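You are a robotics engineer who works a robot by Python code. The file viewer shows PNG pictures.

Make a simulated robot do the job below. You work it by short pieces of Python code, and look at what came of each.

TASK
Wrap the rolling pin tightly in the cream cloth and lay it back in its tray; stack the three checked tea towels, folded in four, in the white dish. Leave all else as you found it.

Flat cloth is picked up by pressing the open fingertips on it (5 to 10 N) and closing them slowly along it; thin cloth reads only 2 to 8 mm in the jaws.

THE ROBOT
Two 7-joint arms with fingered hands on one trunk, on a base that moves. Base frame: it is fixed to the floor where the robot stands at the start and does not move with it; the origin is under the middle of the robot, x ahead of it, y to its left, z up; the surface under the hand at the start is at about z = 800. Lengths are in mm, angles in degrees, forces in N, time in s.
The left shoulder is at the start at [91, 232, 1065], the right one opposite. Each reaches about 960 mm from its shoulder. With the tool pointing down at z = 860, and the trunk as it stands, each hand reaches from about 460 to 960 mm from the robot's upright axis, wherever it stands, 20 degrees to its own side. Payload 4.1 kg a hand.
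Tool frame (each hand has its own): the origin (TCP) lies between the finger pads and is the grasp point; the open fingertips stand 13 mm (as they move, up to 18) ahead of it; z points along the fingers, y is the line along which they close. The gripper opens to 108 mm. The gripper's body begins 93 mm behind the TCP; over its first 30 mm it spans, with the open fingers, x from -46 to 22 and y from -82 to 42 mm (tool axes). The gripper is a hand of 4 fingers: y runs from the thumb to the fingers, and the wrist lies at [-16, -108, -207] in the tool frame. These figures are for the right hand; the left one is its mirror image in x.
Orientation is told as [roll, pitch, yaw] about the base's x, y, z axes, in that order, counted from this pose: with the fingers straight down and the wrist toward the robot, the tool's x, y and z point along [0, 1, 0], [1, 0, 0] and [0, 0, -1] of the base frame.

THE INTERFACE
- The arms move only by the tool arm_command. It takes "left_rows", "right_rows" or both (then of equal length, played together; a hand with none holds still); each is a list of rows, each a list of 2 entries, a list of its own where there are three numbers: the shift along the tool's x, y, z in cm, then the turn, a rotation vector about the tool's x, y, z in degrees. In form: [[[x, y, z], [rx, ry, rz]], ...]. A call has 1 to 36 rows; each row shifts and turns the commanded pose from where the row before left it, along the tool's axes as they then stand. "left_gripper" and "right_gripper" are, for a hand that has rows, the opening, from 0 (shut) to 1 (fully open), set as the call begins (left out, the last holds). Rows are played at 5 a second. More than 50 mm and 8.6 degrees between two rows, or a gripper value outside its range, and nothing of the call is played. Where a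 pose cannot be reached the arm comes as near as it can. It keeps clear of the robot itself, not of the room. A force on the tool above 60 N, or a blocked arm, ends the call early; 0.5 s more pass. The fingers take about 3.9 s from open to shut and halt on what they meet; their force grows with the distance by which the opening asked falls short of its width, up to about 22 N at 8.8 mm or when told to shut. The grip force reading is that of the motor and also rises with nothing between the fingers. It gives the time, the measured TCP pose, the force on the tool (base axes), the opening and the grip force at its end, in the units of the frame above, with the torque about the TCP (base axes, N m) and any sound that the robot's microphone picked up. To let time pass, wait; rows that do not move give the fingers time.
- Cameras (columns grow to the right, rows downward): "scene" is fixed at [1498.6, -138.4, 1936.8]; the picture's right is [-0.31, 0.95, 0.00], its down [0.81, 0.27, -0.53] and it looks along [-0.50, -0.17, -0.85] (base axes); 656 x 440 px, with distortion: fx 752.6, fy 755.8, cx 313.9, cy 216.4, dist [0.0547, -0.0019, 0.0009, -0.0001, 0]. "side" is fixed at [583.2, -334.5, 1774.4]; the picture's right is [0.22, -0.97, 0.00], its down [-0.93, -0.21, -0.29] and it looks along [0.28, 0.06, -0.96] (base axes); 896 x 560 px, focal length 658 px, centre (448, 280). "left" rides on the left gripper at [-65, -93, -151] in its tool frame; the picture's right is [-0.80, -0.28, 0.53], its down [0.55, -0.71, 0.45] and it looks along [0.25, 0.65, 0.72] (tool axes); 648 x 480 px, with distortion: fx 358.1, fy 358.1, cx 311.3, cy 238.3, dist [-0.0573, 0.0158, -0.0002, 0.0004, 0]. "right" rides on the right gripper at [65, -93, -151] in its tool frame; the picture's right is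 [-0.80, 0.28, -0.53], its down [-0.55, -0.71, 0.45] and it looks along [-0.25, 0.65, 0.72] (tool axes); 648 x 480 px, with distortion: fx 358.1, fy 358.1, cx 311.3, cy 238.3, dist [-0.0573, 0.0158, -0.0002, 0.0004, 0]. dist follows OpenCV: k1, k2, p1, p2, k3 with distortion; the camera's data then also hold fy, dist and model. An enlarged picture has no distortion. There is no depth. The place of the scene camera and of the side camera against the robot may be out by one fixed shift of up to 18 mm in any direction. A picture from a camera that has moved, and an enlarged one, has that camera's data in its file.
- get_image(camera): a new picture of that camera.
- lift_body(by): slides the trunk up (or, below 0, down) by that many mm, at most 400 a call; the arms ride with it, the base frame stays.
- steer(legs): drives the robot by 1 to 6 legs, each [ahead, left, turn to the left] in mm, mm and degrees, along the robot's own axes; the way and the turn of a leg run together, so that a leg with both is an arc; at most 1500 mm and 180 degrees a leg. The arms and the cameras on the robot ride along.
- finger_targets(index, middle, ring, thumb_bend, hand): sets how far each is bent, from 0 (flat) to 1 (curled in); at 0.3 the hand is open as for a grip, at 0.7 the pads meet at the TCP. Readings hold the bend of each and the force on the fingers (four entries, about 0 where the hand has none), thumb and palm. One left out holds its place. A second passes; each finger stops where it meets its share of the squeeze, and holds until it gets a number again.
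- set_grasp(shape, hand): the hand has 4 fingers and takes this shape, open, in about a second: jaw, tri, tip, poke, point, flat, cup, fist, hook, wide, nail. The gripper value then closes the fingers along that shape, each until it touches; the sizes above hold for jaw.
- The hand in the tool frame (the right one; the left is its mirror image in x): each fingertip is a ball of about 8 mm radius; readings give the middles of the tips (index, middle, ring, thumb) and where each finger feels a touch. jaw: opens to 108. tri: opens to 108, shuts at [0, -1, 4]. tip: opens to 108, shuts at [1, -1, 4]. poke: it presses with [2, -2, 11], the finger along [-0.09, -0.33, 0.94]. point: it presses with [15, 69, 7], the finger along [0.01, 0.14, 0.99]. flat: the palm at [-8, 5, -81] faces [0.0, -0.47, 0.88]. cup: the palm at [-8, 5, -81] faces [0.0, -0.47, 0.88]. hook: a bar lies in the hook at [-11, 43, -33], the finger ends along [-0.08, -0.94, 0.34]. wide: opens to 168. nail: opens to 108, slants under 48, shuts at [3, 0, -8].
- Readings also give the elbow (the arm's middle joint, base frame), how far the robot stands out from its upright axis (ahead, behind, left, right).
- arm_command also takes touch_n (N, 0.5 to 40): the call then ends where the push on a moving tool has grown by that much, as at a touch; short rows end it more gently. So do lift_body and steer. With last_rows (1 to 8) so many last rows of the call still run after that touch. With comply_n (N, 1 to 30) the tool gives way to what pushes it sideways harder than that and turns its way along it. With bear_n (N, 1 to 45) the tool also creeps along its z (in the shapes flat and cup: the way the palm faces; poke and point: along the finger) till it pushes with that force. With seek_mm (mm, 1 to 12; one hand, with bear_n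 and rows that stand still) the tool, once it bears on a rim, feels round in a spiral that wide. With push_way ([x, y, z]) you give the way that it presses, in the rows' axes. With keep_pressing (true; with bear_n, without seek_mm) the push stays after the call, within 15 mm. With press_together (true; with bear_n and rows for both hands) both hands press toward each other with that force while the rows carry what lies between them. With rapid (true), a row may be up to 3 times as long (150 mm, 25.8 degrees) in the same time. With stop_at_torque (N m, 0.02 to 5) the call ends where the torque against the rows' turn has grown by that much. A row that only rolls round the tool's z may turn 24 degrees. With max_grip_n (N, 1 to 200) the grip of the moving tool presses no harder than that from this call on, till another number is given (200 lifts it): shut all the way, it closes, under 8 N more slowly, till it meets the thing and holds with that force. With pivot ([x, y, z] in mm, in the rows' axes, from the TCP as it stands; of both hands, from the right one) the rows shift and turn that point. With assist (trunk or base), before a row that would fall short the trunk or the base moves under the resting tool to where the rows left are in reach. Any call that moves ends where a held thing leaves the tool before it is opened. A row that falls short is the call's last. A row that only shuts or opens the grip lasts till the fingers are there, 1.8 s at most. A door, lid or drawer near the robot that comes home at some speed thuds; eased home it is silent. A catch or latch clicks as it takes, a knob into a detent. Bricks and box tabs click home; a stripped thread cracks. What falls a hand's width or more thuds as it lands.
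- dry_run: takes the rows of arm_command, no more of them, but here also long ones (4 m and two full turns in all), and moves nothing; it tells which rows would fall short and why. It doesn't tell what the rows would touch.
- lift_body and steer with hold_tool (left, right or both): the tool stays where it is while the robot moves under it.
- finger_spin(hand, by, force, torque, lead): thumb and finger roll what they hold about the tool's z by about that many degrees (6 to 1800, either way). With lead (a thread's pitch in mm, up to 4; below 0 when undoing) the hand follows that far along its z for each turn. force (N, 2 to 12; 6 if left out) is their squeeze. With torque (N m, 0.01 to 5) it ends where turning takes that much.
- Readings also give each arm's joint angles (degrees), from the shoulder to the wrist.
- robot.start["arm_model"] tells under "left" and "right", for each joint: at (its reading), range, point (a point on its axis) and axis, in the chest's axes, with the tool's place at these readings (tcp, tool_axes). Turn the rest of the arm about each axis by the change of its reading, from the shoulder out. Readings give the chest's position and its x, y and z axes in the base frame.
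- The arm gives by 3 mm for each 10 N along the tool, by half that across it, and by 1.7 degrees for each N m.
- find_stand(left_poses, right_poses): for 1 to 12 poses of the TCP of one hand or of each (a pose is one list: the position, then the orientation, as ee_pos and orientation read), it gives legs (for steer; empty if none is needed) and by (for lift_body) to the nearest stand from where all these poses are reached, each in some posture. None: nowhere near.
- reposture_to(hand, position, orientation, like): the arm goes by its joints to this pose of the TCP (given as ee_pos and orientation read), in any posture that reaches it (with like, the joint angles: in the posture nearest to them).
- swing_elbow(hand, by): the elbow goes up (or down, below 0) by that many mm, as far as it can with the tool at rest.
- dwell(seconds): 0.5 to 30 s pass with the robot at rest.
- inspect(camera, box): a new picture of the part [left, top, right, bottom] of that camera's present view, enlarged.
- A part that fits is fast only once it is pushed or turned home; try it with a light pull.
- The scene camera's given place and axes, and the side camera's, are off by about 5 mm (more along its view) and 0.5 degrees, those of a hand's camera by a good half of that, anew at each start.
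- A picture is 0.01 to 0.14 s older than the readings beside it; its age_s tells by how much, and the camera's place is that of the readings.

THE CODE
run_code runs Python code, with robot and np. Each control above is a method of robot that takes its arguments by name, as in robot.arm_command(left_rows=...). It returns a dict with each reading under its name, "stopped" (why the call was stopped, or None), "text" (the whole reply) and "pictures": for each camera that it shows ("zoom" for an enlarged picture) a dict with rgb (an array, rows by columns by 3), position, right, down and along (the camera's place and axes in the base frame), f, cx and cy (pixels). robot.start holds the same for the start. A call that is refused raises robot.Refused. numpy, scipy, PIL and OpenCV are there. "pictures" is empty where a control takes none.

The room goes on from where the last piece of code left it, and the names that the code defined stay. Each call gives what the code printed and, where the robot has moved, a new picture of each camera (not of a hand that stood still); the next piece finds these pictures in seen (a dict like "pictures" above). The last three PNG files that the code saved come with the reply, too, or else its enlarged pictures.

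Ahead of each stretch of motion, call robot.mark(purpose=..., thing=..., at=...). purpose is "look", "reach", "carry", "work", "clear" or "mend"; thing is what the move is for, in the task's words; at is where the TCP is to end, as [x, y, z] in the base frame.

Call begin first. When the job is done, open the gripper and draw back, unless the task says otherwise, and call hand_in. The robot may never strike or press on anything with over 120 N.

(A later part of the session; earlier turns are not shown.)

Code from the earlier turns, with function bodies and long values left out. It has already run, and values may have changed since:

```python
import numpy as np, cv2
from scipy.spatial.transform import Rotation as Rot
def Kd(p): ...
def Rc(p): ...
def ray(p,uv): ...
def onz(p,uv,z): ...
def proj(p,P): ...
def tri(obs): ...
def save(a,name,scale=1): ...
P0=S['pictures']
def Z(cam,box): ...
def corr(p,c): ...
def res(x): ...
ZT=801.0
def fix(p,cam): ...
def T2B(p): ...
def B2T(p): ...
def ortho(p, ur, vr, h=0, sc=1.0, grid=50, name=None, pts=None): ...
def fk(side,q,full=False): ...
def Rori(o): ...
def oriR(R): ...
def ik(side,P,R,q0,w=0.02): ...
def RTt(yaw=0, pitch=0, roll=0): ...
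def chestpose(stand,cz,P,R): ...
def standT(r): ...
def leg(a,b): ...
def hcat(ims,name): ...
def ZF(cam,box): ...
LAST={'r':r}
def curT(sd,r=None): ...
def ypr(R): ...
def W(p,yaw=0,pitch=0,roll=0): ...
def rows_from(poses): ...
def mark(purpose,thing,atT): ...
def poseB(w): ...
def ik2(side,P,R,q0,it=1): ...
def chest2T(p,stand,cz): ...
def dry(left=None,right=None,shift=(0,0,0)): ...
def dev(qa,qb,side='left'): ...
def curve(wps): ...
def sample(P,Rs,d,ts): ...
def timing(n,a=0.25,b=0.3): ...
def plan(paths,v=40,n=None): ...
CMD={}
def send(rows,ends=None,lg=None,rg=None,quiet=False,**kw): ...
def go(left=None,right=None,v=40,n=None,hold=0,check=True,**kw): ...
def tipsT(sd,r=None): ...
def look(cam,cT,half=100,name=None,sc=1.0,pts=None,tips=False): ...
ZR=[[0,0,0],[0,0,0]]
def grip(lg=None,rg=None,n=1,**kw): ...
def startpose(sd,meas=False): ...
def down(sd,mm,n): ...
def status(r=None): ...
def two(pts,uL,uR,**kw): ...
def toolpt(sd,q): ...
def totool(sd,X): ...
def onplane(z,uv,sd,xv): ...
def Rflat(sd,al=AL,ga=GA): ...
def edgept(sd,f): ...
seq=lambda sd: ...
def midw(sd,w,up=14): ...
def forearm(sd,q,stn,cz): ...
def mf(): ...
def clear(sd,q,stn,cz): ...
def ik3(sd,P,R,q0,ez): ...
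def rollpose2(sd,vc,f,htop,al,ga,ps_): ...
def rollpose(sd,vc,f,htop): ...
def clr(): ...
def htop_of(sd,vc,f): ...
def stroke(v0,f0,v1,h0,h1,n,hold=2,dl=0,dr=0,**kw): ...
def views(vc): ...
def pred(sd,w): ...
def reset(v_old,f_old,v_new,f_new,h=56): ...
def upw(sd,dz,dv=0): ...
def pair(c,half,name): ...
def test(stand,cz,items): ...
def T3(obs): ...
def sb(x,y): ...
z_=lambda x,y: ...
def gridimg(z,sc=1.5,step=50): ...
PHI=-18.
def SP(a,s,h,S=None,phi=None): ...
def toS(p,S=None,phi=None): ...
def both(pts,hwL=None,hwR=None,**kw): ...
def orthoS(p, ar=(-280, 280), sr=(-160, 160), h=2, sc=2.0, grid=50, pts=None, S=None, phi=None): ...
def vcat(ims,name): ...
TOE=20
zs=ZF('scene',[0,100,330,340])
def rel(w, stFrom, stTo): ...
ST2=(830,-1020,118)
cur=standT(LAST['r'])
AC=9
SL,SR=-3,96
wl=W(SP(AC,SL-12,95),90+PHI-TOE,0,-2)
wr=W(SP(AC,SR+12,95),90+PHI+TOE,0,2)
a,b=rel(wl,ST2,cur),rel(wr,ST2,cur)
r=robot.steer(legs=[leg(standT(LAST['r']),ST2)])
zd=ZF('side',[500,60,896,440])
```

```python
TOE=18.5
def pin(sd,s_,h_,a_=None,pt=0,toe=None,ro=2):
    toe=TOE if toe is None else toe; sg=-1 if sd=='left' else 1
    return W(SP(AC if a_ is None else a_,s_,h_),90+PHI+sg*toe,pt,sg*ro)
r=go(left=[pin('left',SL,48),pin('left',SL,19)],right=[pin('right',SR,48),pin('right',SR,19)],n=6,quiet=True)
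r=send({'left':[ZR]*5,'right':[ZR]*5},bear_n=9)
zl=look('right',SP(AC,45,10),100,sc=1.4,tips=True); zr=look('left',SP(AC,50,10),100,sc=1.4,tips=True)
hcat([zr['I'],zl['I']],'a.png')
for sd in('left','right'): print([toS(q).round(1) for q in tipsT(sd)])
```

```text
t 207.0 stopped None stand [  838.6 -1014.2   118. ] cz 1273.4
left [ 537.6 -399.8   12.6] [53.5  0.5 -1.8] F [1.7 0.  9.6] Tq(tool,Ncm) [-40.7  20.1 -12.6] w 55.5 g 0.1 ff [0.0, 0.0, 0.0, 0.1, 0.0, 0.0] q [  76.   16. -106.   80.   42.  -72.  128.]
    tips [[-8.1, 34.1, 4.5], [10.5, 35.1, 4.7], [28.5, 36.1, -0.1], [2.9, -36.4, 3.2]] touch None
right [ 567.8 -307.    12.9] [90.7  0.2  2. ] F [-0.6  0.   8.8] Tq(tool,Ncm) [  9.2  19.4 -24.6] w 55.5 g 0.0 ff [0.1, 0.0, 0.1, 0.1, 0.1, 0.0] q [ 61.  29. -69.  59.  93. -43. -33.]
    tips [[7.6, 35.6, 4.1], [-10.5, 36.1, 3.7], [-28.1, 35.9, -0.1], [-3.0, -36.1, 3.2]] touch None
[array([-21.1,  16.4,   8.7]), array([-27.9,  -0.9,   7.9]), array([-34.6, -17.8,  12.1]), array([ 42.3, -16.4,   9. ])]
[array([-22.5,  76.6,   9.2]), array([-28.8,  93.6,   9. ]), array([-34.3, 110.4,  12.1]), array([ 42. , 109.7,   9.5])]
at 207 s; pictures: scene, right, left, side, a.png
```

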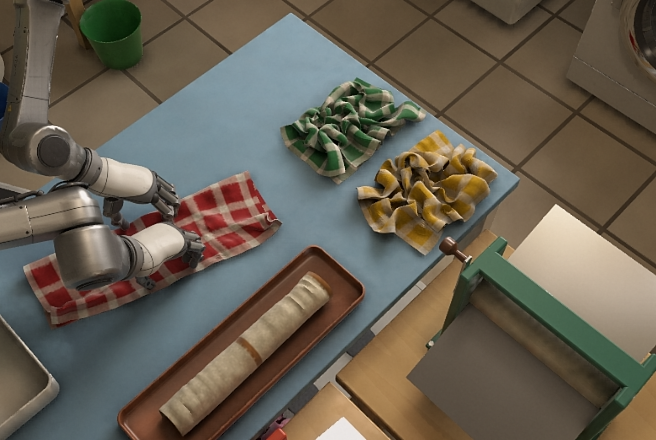

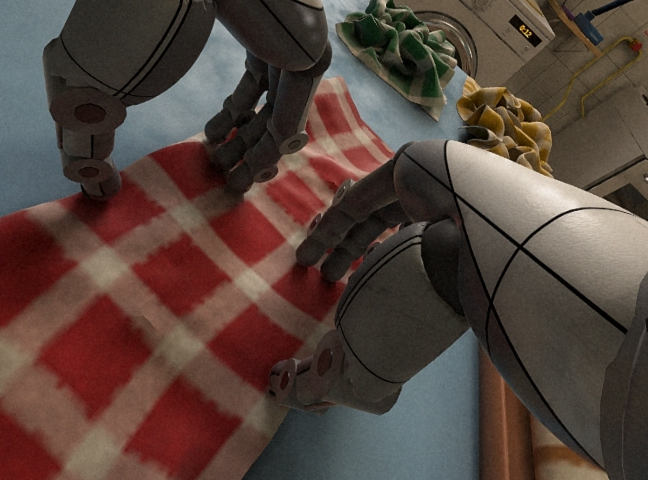

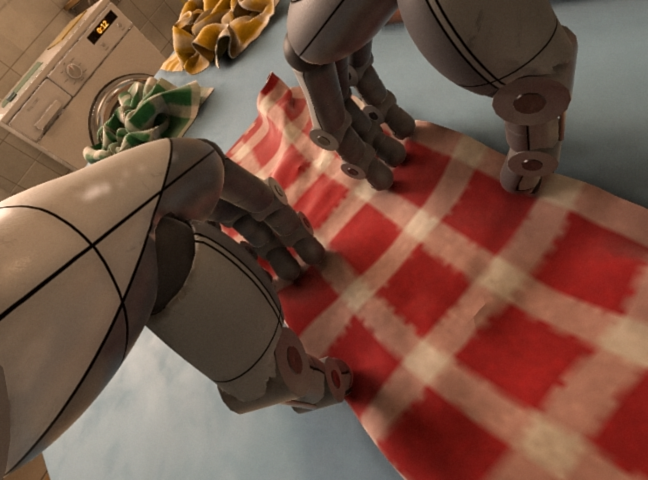

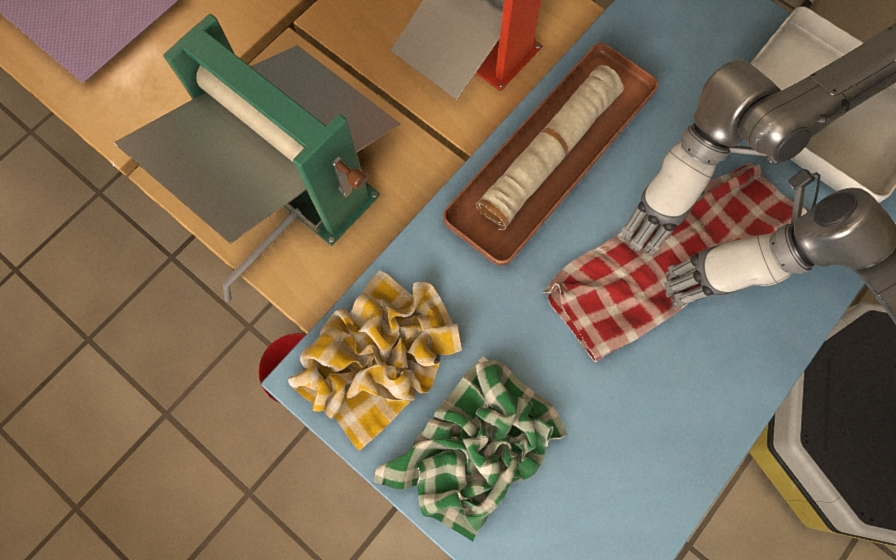

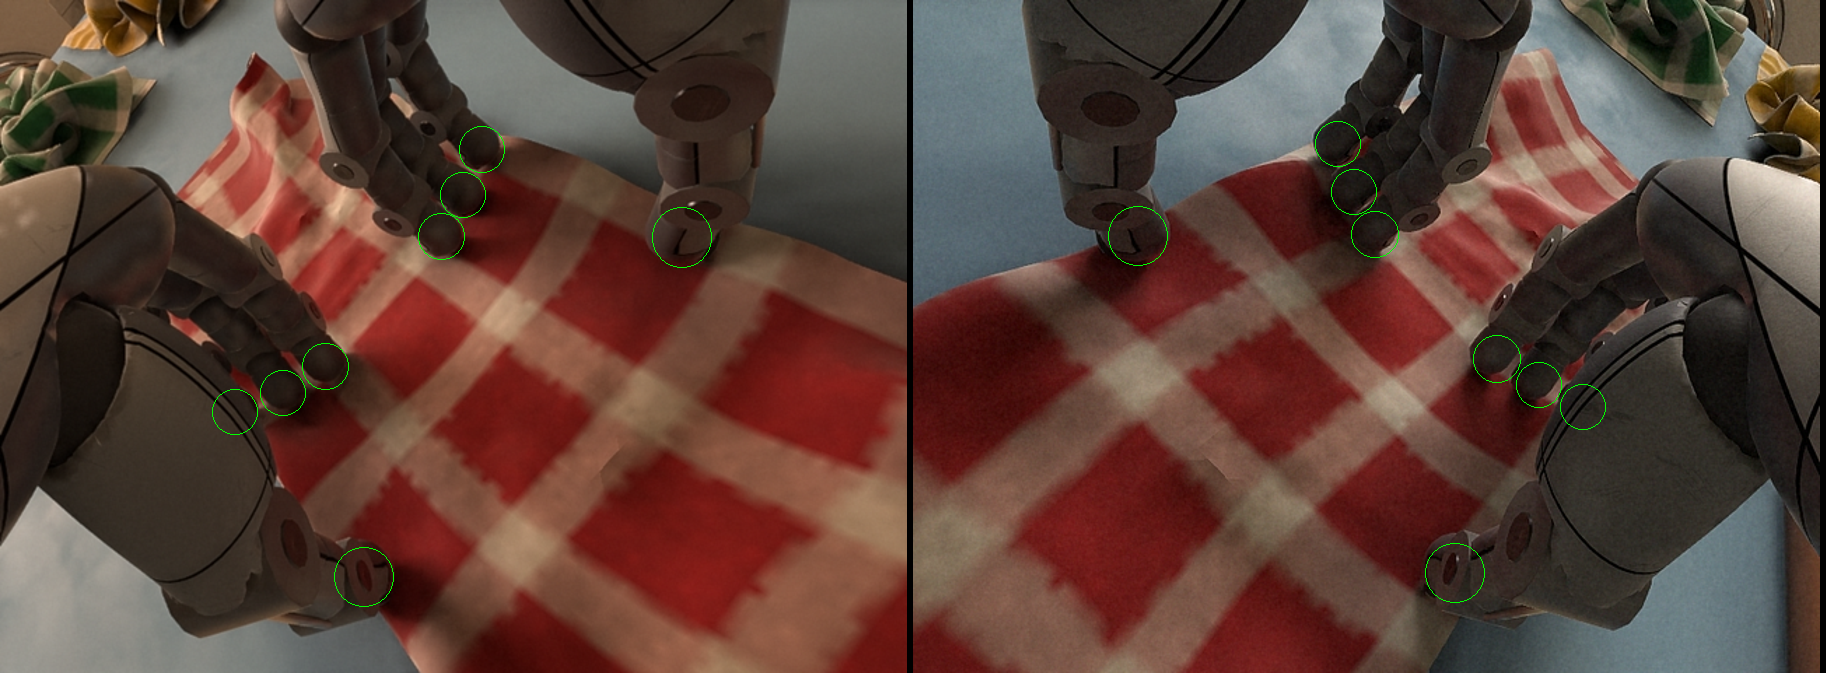

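```python
p,R=curT('left'); y_=ypr(R)
rowsL=rows_from([(p,R),W(p,y_[0],y_[1]+1.0,y_[2])])+[ZR]*7
r=send({'left':rowsL,'right':[ZR]*8},lg=0.15,rg=0.15,bear_n=9)
zl=look('right',SP(AC,45,10),100,sc=1.4); zr=look('left',SP(AC,50,10),100,sc=1.4)
zs=look('scene',SP(AC,100,10),70,sc=1.4)
hcat([zr['I'],zl['I']],'a.png'); zs['I'].save('b.png')
```

```text
t 209.1 stopped None stand [  838.5 -1014.3   118. ] cz 1273.4
left [ 538.  -398.4   11.7] [53.5  1.4 -2.1] F [ 0.6  2.8 10.3] Tq(tool,Ncm) [ -7.7  21.3 -11.2] w 12.8 g 1.3 ff [0.0, 0.0, 0.0, 0.1, 0.0, 0.0] q [  76.   16. -107.   79.   42.  -72.  128.]
    tips [[-8.7, 10.2, 2.7], [10.6, 12.9, 3.4], [27.4, 8.0, 1.3], [-0.4, -9.5, 1.1]] touch None
right [ 566.7 -307.7   12. ] [90.7  0.5  2. ] F [-2.1 -1.3  8.5] Tq(tool,Ncm) [ -3.7  21.1 -15. ] w 13.5 g 1.5 ff [0.0, 0.0, 0.0, 0.0, 0.0, 0.0] q [ 61.  29. -69.  59.  93. -43. -33.]
    tips [[8.9, 9.6, 3.8], [-9.1, 13.4, 2.5], [-28.1, 7.5, -0.2], [1.6, -9.8, 0.8]] touch None
at 209 s; pictures: scene, right, left, side, a.png, b.png
```

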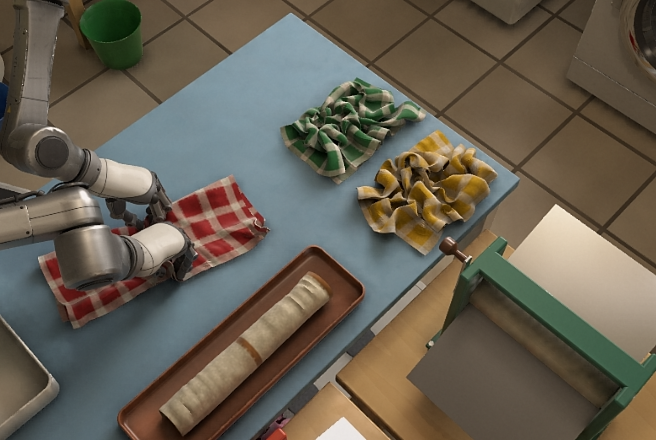

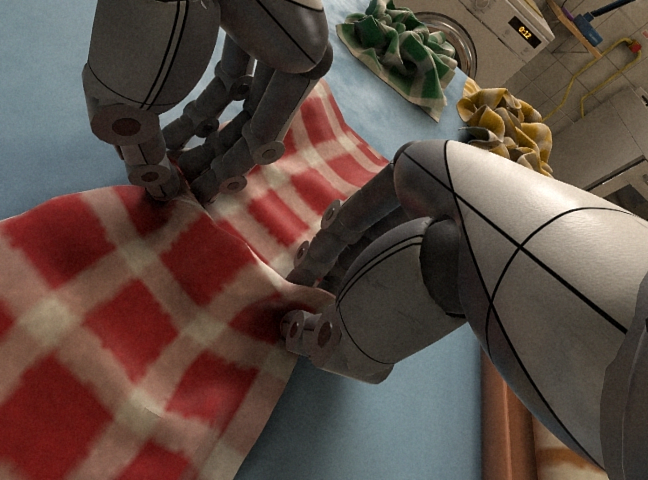

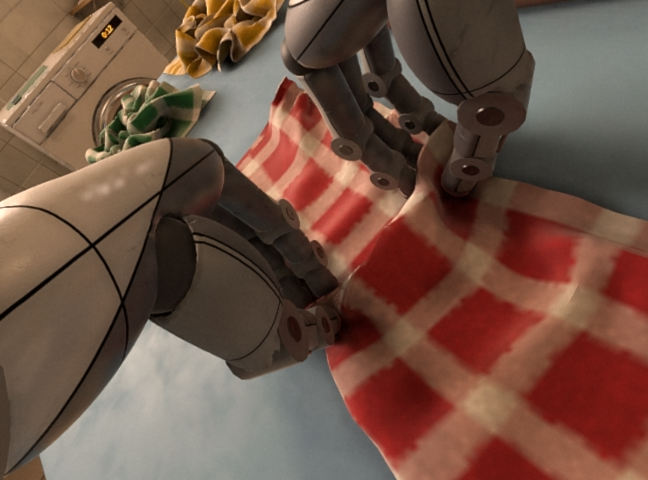

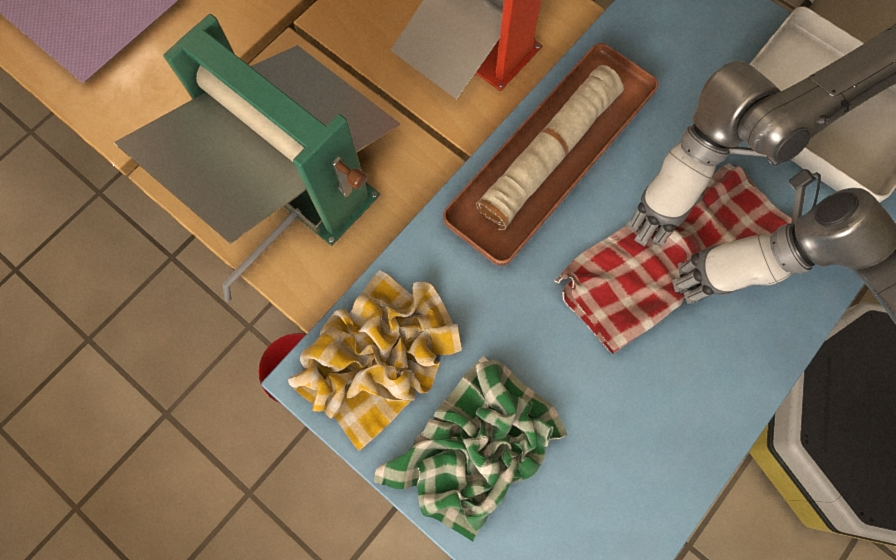

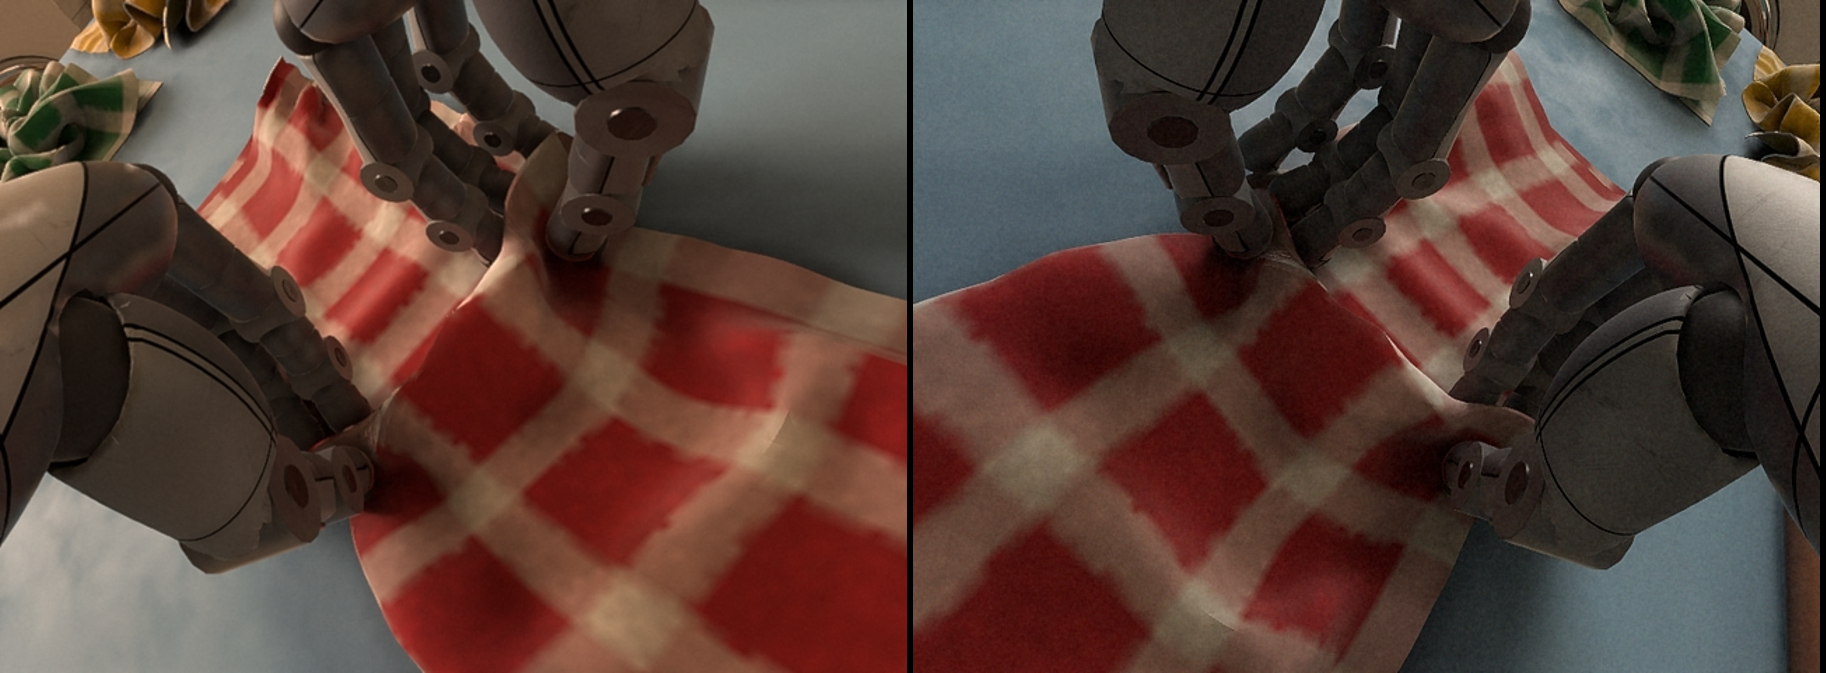

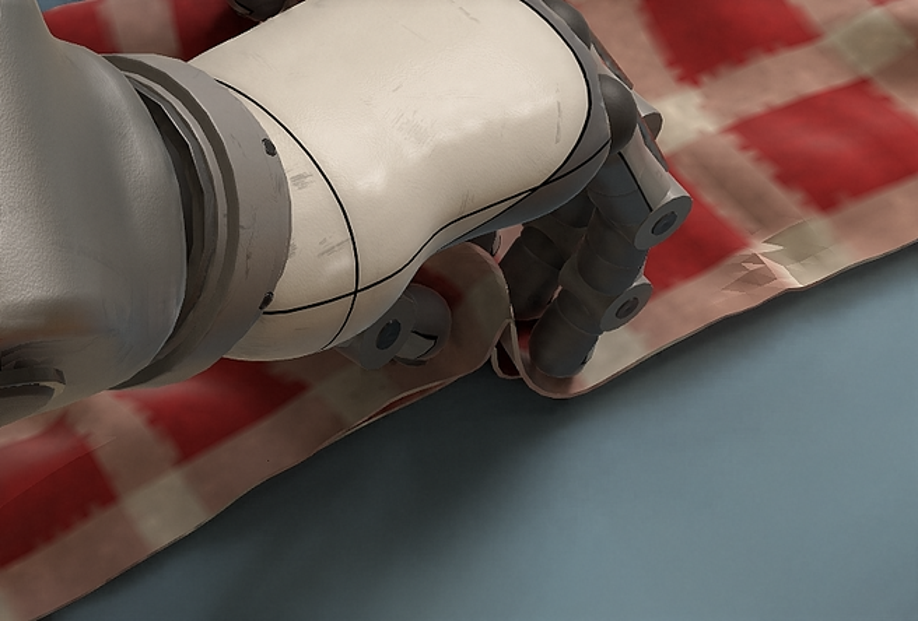

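```python
r=send({'left':[ZR]*4,'right':[ZR]*4},lg=0,rg=0,bear_n=9)
mark('work','red tea towel',SP(AC,SR,255))
r=go(left=[pin('left',SL,40,pt=0.5),pin('left',SL-2,140,toe=17,ro=4),pin('left',SL-3,255,toe=15,ro=6)],right=[pin('right',SR,40),pin('right',SR+2,140,toe=17,ro=4),pin('right',SR+3,255,toe=15,ro=6)],v=20)
zs=look('scene',SP(AC,48,140),170,sc=1.5); zd=look('side',SP(AC,48,140),170,sc=1.15)
hcat([zs['I'],zd['I']],'a.png')
```

```text
t 211.0 stopped None stand [  838.6 -1014.2   118. ] cz 1273.3
left [ 538.4 -399.2   12.5] [53.5  1.3 -2.2] F [2.2 3.2 9.2] Tq(tool,Ncm) [-15.   26.7 -14.8] w 3.0 g 21.8 ff [0.0, 0.1, 0.0, 0.0, 0.0, 0.0] q [  76.   16. -107.   80.   42.  -72.  128.]
    tips [[-12.5, 7.6, 4.3], [8.9, 8.4, 4.3], [27.3, 3.4, 0.4], [-1.7, -6.2, 1.8]] touch None
right [ 566.5 -308.1   12.1] [90.7  0.5  2.1] F [-1.3 -2.3 10. ] Tq(tool,Ncm) [-13.7  21.4 -10.3] w 6.5 g 22.2 ff [0.1, 0.0, 0.1, 0.1, 0.1, 0.1] q [ 61.  29. -68.  59.  94. -43. -33.]
    tips [[8.2, 10.5, 4.0], [-9.5, 10.5, 2.7], [-28.2, 4.8, 1.1], [0.6, -7.1, 0.6]] touch None
t 214.7 stopped None stand [  838.6 -1014.2   118. ] cz 1273.6
left [ 536.2 -402.3  249.6] [57.  -0.3 -5.8] F [ 1.8  2.5 -1.5] Tq(tool,Ncm) [-17.2 -10.6   9.8] w 0.0 g 21.5 ff [0.0, 0.0, 0.1, 0.1, 0.0, 0.1] q [ 93.  31. -92. 102.  58. -86. 127.]
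    tips [[-2.2, 10.0, 5.6], [10.2, 5.1, 2.4], [27.6, 1.2, 1.1], [-2.4, -4.8, 2.2]] touch None
right [ 569.5 -303.5  249.8] [86.8 -0.7  5.7] F [-1.4 -1.8 -1.3] Tq(tool,Ncm) [-6.4 21.9  5.1] w 2.0 g 21.9 ff [0.1, 0.0, 0.1, 0.0, 0.0, 0.0] q [ 76.  43. -65.  78.  97. -57. -11.]
    tips [[10.4, 7.8, 3.5], [-9.6, 11.0, 4.6], [-26.8, 2.9, 0.5], [2.1, -6.6, 2.3]] touch None
at 215 s; pictures: scene, right, left, side
```

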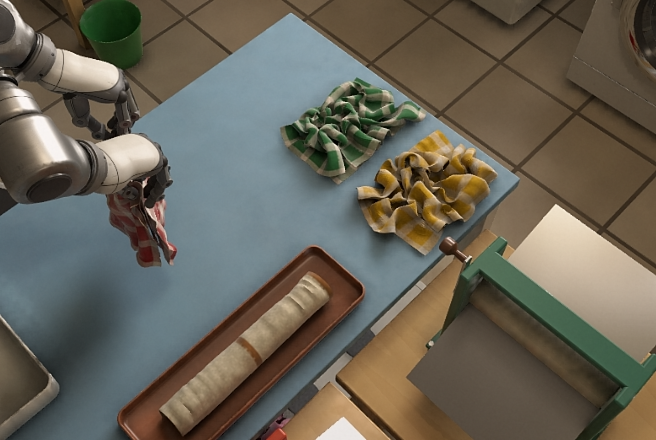

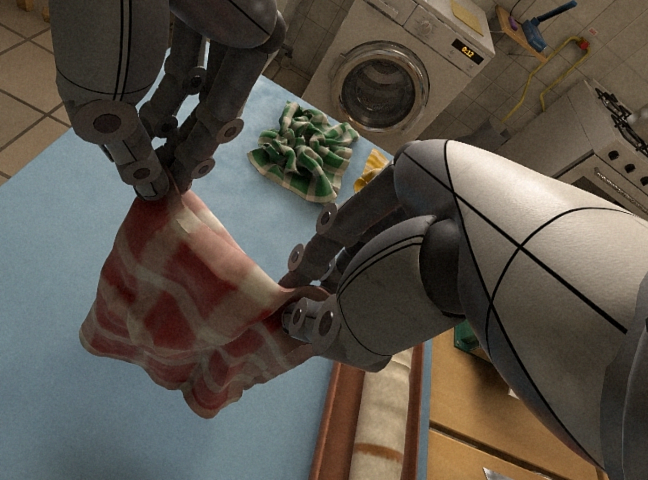

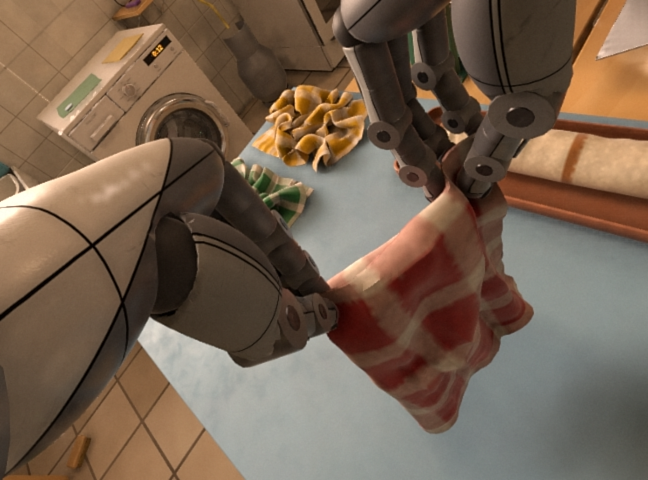

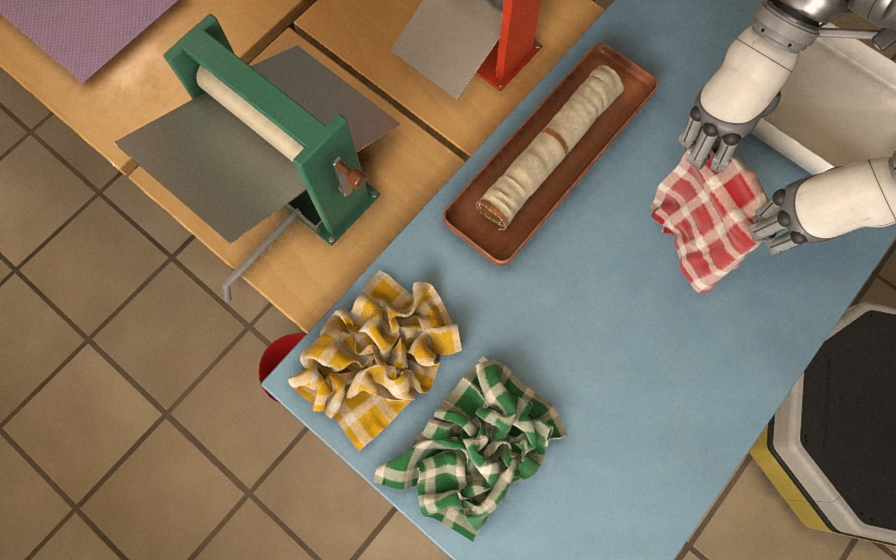

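```python
zs=ZF('scene',[70,150,230,290]); zd=ZF('side',[620,130,800,310])
hcat([gridimg(zs,1.5),gridimg(zd,1.2)],'a.png')
p0=fix(P0['side'],'side')
I=ortho(p0,(780,1060),(-580,-230),h=48,sc=2.5,grid=20); I2=ortho(p0,(780,1060),(-580,-230),h=5,sc=2.5,grid=20); hcat([I,I2],'b.png')
```

```text
at 216 s; pictures: b.png
```

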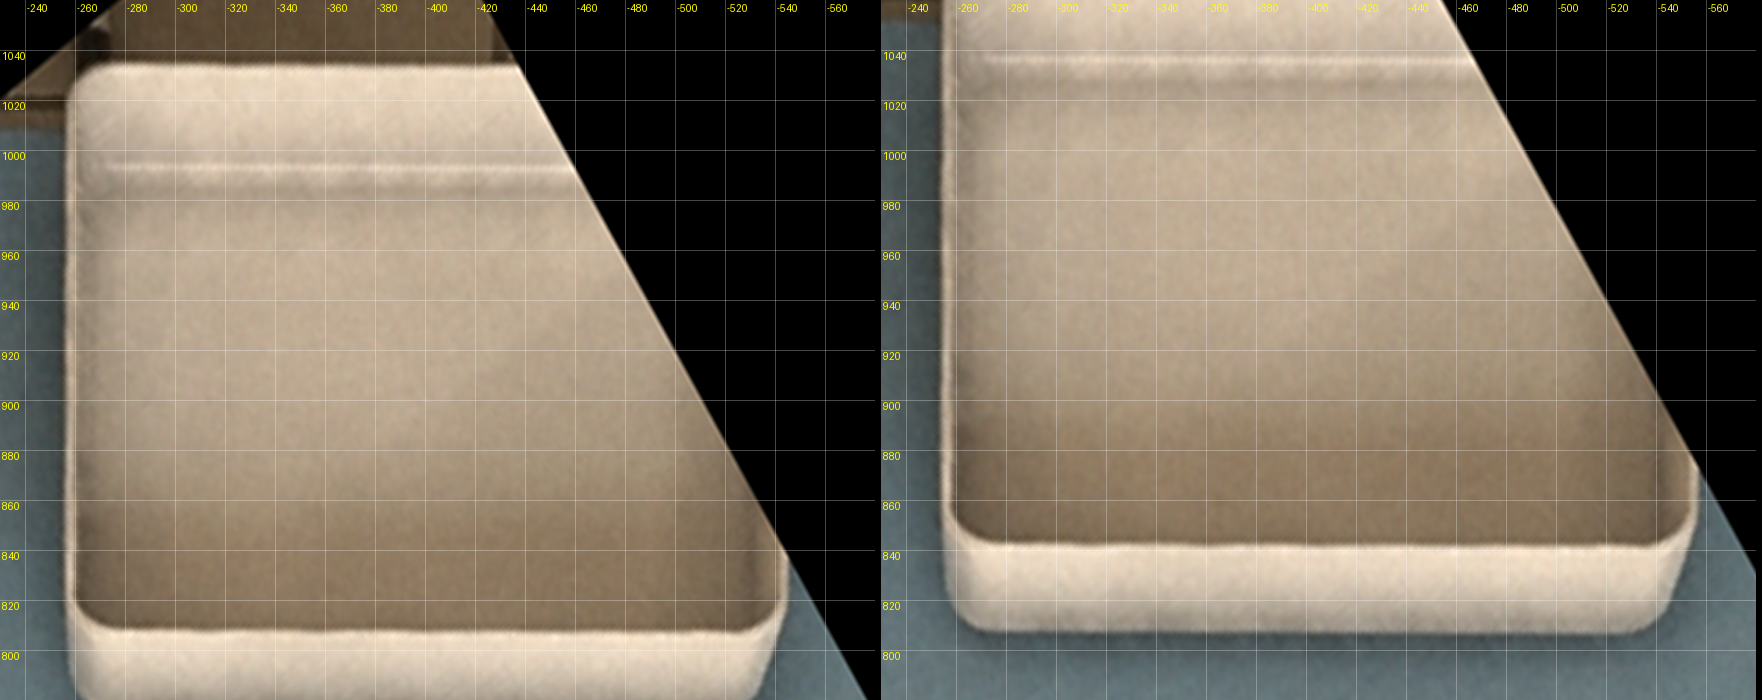

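View /workdir/runs/start0/a.png

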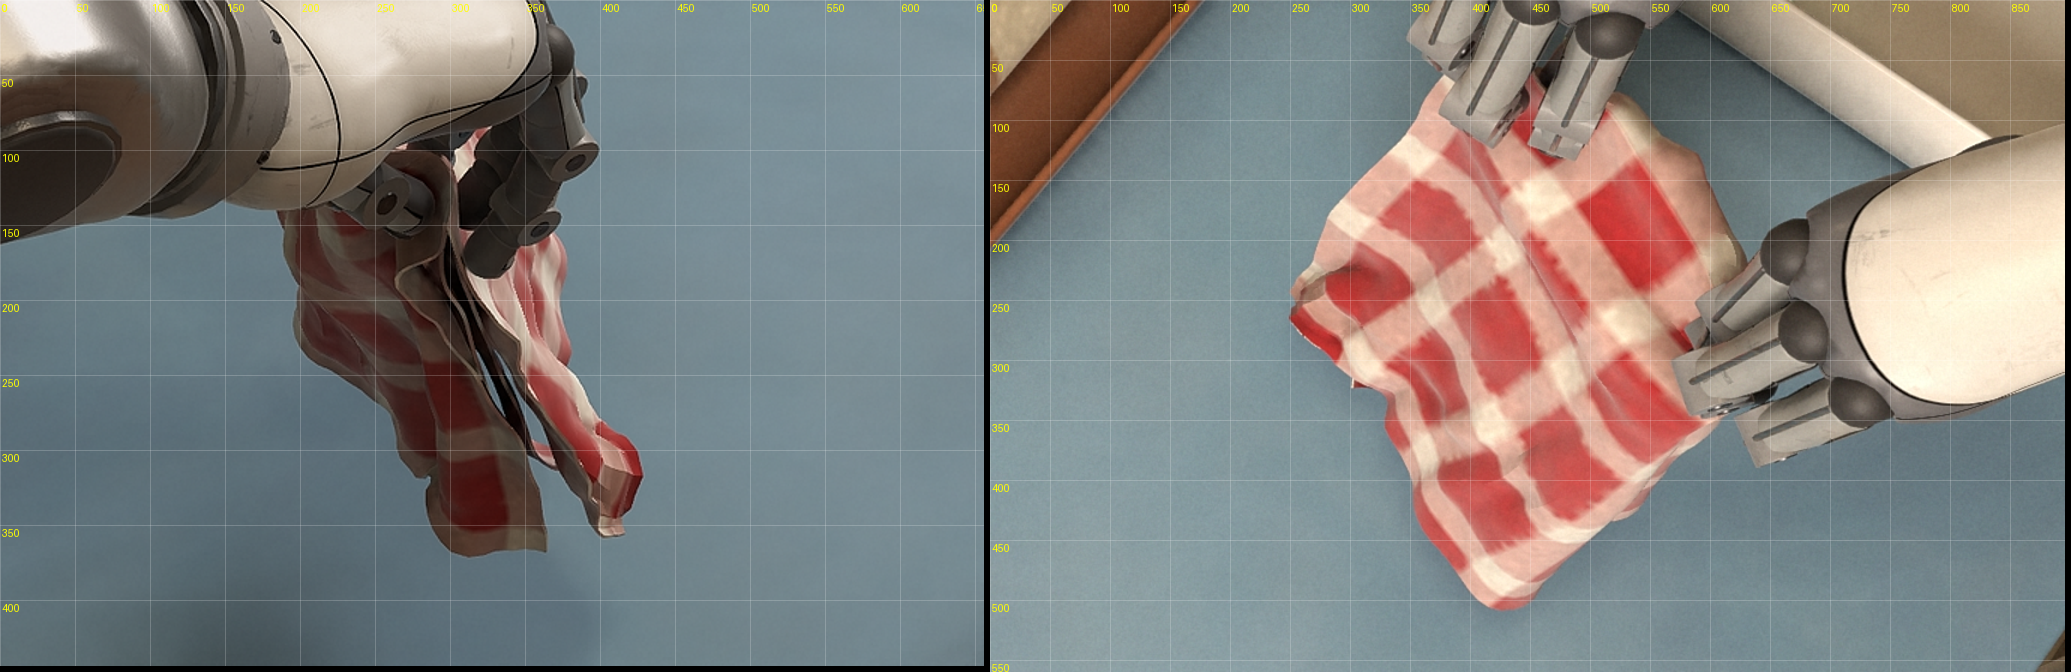

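```python
UD=917
def dp(sd,v_,h_,pt=0,toe=12,ro=8,hw=52,ud=None):
    sg=-1 if sd=='left' else 1
    return W(((UD if ud is None else ud)+sg*hw,v_,h_),sg*toe,pt,sg*ro)
def pairpose(c,psi,h_,toe,ro,pt=0,hw=52):
    e=np.array([np.cos(np.radians(psi)),np.sin(np.radians(psi))])
    return {sd:W((*(np.array(c)+sg*hw*e),h_),psi+sg*toe,pt,sg*ro) for sd,sg in(('left',-1),('right',1))}
ST3=(UD,-1050,90); cur=standT(LAST['r'])
pl,pr=curT('left')[0],curT('right')[0]; c0=(pl+pr)[:2]/2; psi0=np.degrees(np.arctan2(*(pr-pl)[1::-1]))
tl,tr=rel(dp('left',-310,268),ST3,cur),rel(dp('right',-310,268),ST3,cur); c1=(tl[0]+tr[0])[:2]/2; psi1=np.degrees(np.arctan2(*(tr[0]-tl[0])[1::-1]))
print(c0,psi0,c1,psi1)
ws=[pairpose(c0+(c1-c0)*f,psi0+(psi1-psi0)*f,250+18*min(1,2*f),15-3*f,6+2*f) for f in (0.25,0.5,0.75,1)]
mark('carry','red tea towel',dp('right',-310,268)[0])
r=go(left=[w['left'] for w in ws],right=[w['right'] for w in ws],n=9)
r=robot.steer(legs=[leg(standT(LAST['r']),ST3)]); LAST['r']=r; CMD.clear(); status()
zs=look('scene',(UD,-330,100),170,sc=1.5); zd=look('side',(UD,-360,100),170,sc=1.15)
hcat([zs['I'],zd['I']],'a.png')
```

```text
[ 552.9 -352.9] 71.389035457583 [ 491.2 -360.8] 27.99999999999999
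t 218.3 stopped None stand [  838.6 -1014.2   118. ] cz 1272.6
left [ 445.7 -386.2  268.9] [16.1 -0.2 -8.1] F [ 3.9  0.7 -0.3] Tq(tool,Ncm) [-16.9   8.6 -21.9] w 0.0 g 21.7 ff [0.0, 0.0, 0.0, 0.1, 0.0, 0.0] q [ 90.  47. -93.  99.  61. -49.  78.]
    tips [[-1.5, 10.4, 5.3], [10.2, 5.1, 2.4], [27.6, 1.2, 1.1], [-2.4, -4.8, 2.2]] touch None
right [ 536.4 -336.1  267.7] [39.9 -0.   8.2] F [-1.5  0.7 -0.6] Tq(tool,Ncm) [  4.5  34.2 -22.6] w 1.0 g 22.1 ff [0.0, 0.1, 0.0, 0.0, 0.0, 0.0] q [ 77.  44. -73.  98.  56. -61.  68.]
    tips [[5.6, 10.2, 5.1], [-9.7, 6.5, 4.3], [-27.8, 2.4, 1.6], [2.7, -4.7, 2.2]] touch None
t 220.7 stopped None stand [  913.  -1053.9    90.1] cz 1272.6
left [ 860.5 -313.8  268.7] [-11.5   0.1  -8.1] F [4.  0.  0.4] Tq(tool,Ncm) [19.7 30.1 -2.8] w 0.0 g 21.7 ff [0.0, 0.0, 0.0, 0.0, 0.0, 0.1] q [ 90.  47. -93.  99.  60. -49.  78.]
    tips [[-1.5, 10.4, 5.3], [10.2, 5.1, 2.4], [27.6, 1.2, 1.1], [-2.4, -4.8, 2.2]] touch None
right [ 964.5 -312.7  267.7] [12.5 -0.   8.3] F [-2.7  1.   0. ] Tq(tool,Ncm) [27.2 12.1 -8.2] w 1.0 g 22.0 ff [0.0, 0.0, 0.0, 0.0, 0.0, 0.0] q [ 77.  44. -73.  98.  56. -61.  68.]
    tips [[5.6, 10.2, 5.1], [-9.7, 6.5, 4.3], [-27.8, 2.4, 1.6], [2.7, -4.7, 2.2]] touch None
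at 221 s; pictures: scene, right, left, side
```

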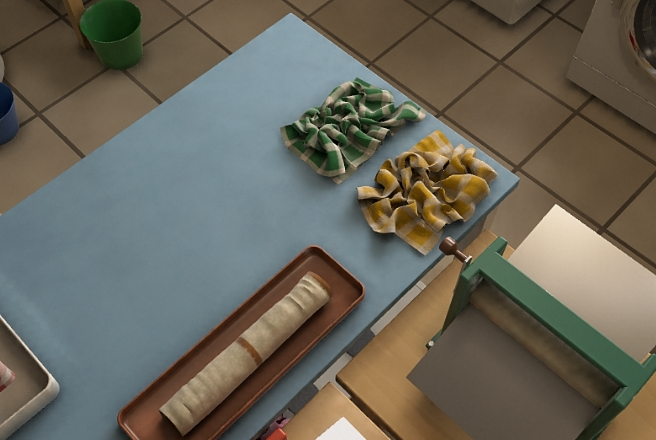

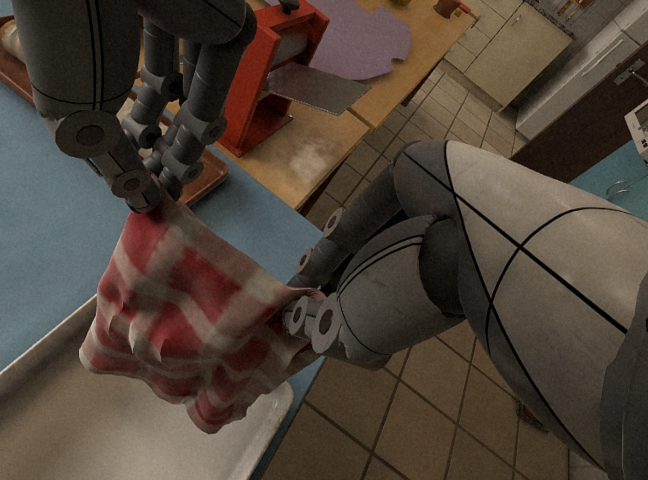

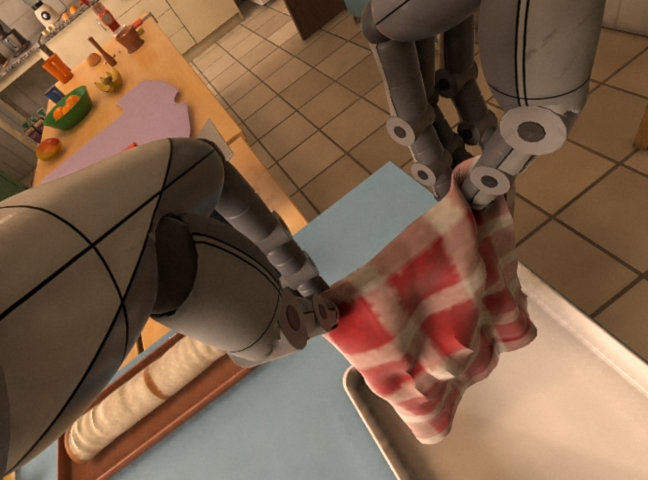

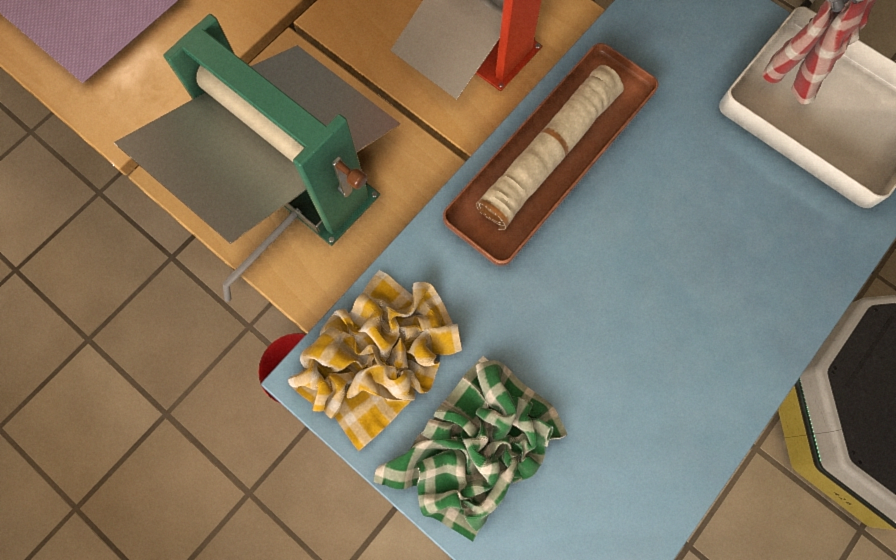

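```python
L=robot.get_image(camera='left')['pictures']['left']; Rr=robot.get_image(camera='right')['pictures']['right']; sd_=fix(robot.get_image(camera='side')['pictures']['side'],'side')
print(T3([(L,(432,443)),(Rr,(84,362)),(sd_,(803,102))]))
print(T3([(L,(535,338)),(Rr,(210,432))]))
print(B2T(onz(sd_,(767,80),ZT+85)) if True else '')
zd=ZF('side',[710,0,896,140]); gridimg(zd,1.3).save('a.png')
```

```text
(array([ 855.3, -364.2,   68.6]), [1.5, 4.0, 5.5])
(array([ 975.1, -354.6,   95.7]), [0.2, 0.2])
[ 840.3 -295.    85. ]
at 221 s; pictures: a.png
```

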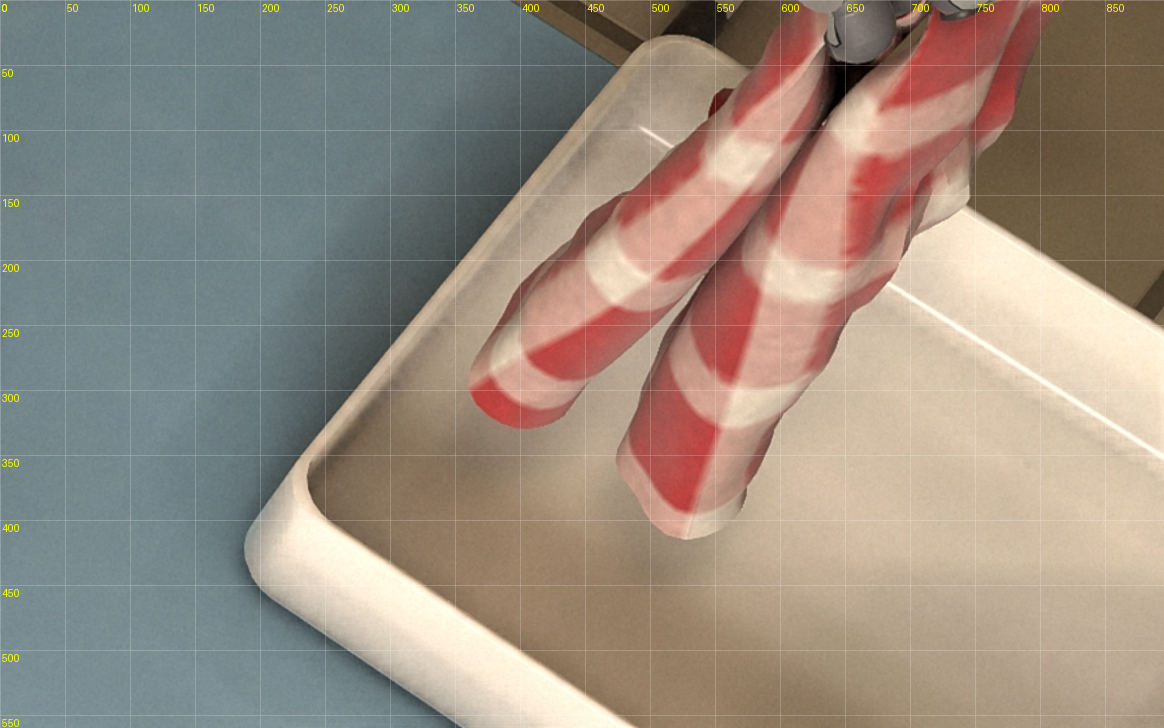

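```python
UD=921
def dgo(pts,**kw):
    return go(left=[dp('left',*q,hw=50) for q in pts],right=[dp('right',*q,hw=50) for q in pts],**kw)
mark('carry','red tea towel',dp('right',-490,30)[0])
r=dgo([(-315,235,3),(-305,214,8),(-277,203,14)],n=7,hold=1)
L=robot.get_image(camera='left')['pictures']['left']; Rr=robot.get_image(camera='right')['pictures']['right']
zd=ZF('side',[710,0,896,140]); gridimg(zd,1.3).save('a.png')
```

```text
t 223.9 stopped None stand [  913.  -1053.9    90.1] cz 1273.0
left [ 871.8 -277.5  202.8] [-11.9  14.   -7.9] F [ 0.7 -0.2  0.1] Tq(tool,Ncm) [  2.   21.9 -18.7] w 0.0 g 22.1 ff [0.1, 0.1, 0.1, 0.1, 0.0, 0.0] q [ 77.  43. -90.  93.  28. -43.  90.]
    tips [[-1.5, 10.4, 5.3], [10.2, 5.1, 2.4], [27.6, 1.2, 1.1], [-2.4, -4.8, 2.2]] touch None
right [ 971.6 -276.2  202.6] [12.2 14.   8. ] F [0.3 1.3 0.2] Tq(tool,Ncm) [35.8 13.5 -5.1] w 1.0 g 21.9 ff [0.0, 0.0, 0.1, 0.0, 0.0, 0.0] q [ 66.  42. -74.  94.  29. -50.  75.]
    tips [[5.6, 10.2, 5.1], [-9.7, 6.5, 4.3], [-27.8, 2.4, 1.6], [2.7, -4.7, 2.2]] touch None
at 224 s; pictures: scene, right, left, side, a.png
```

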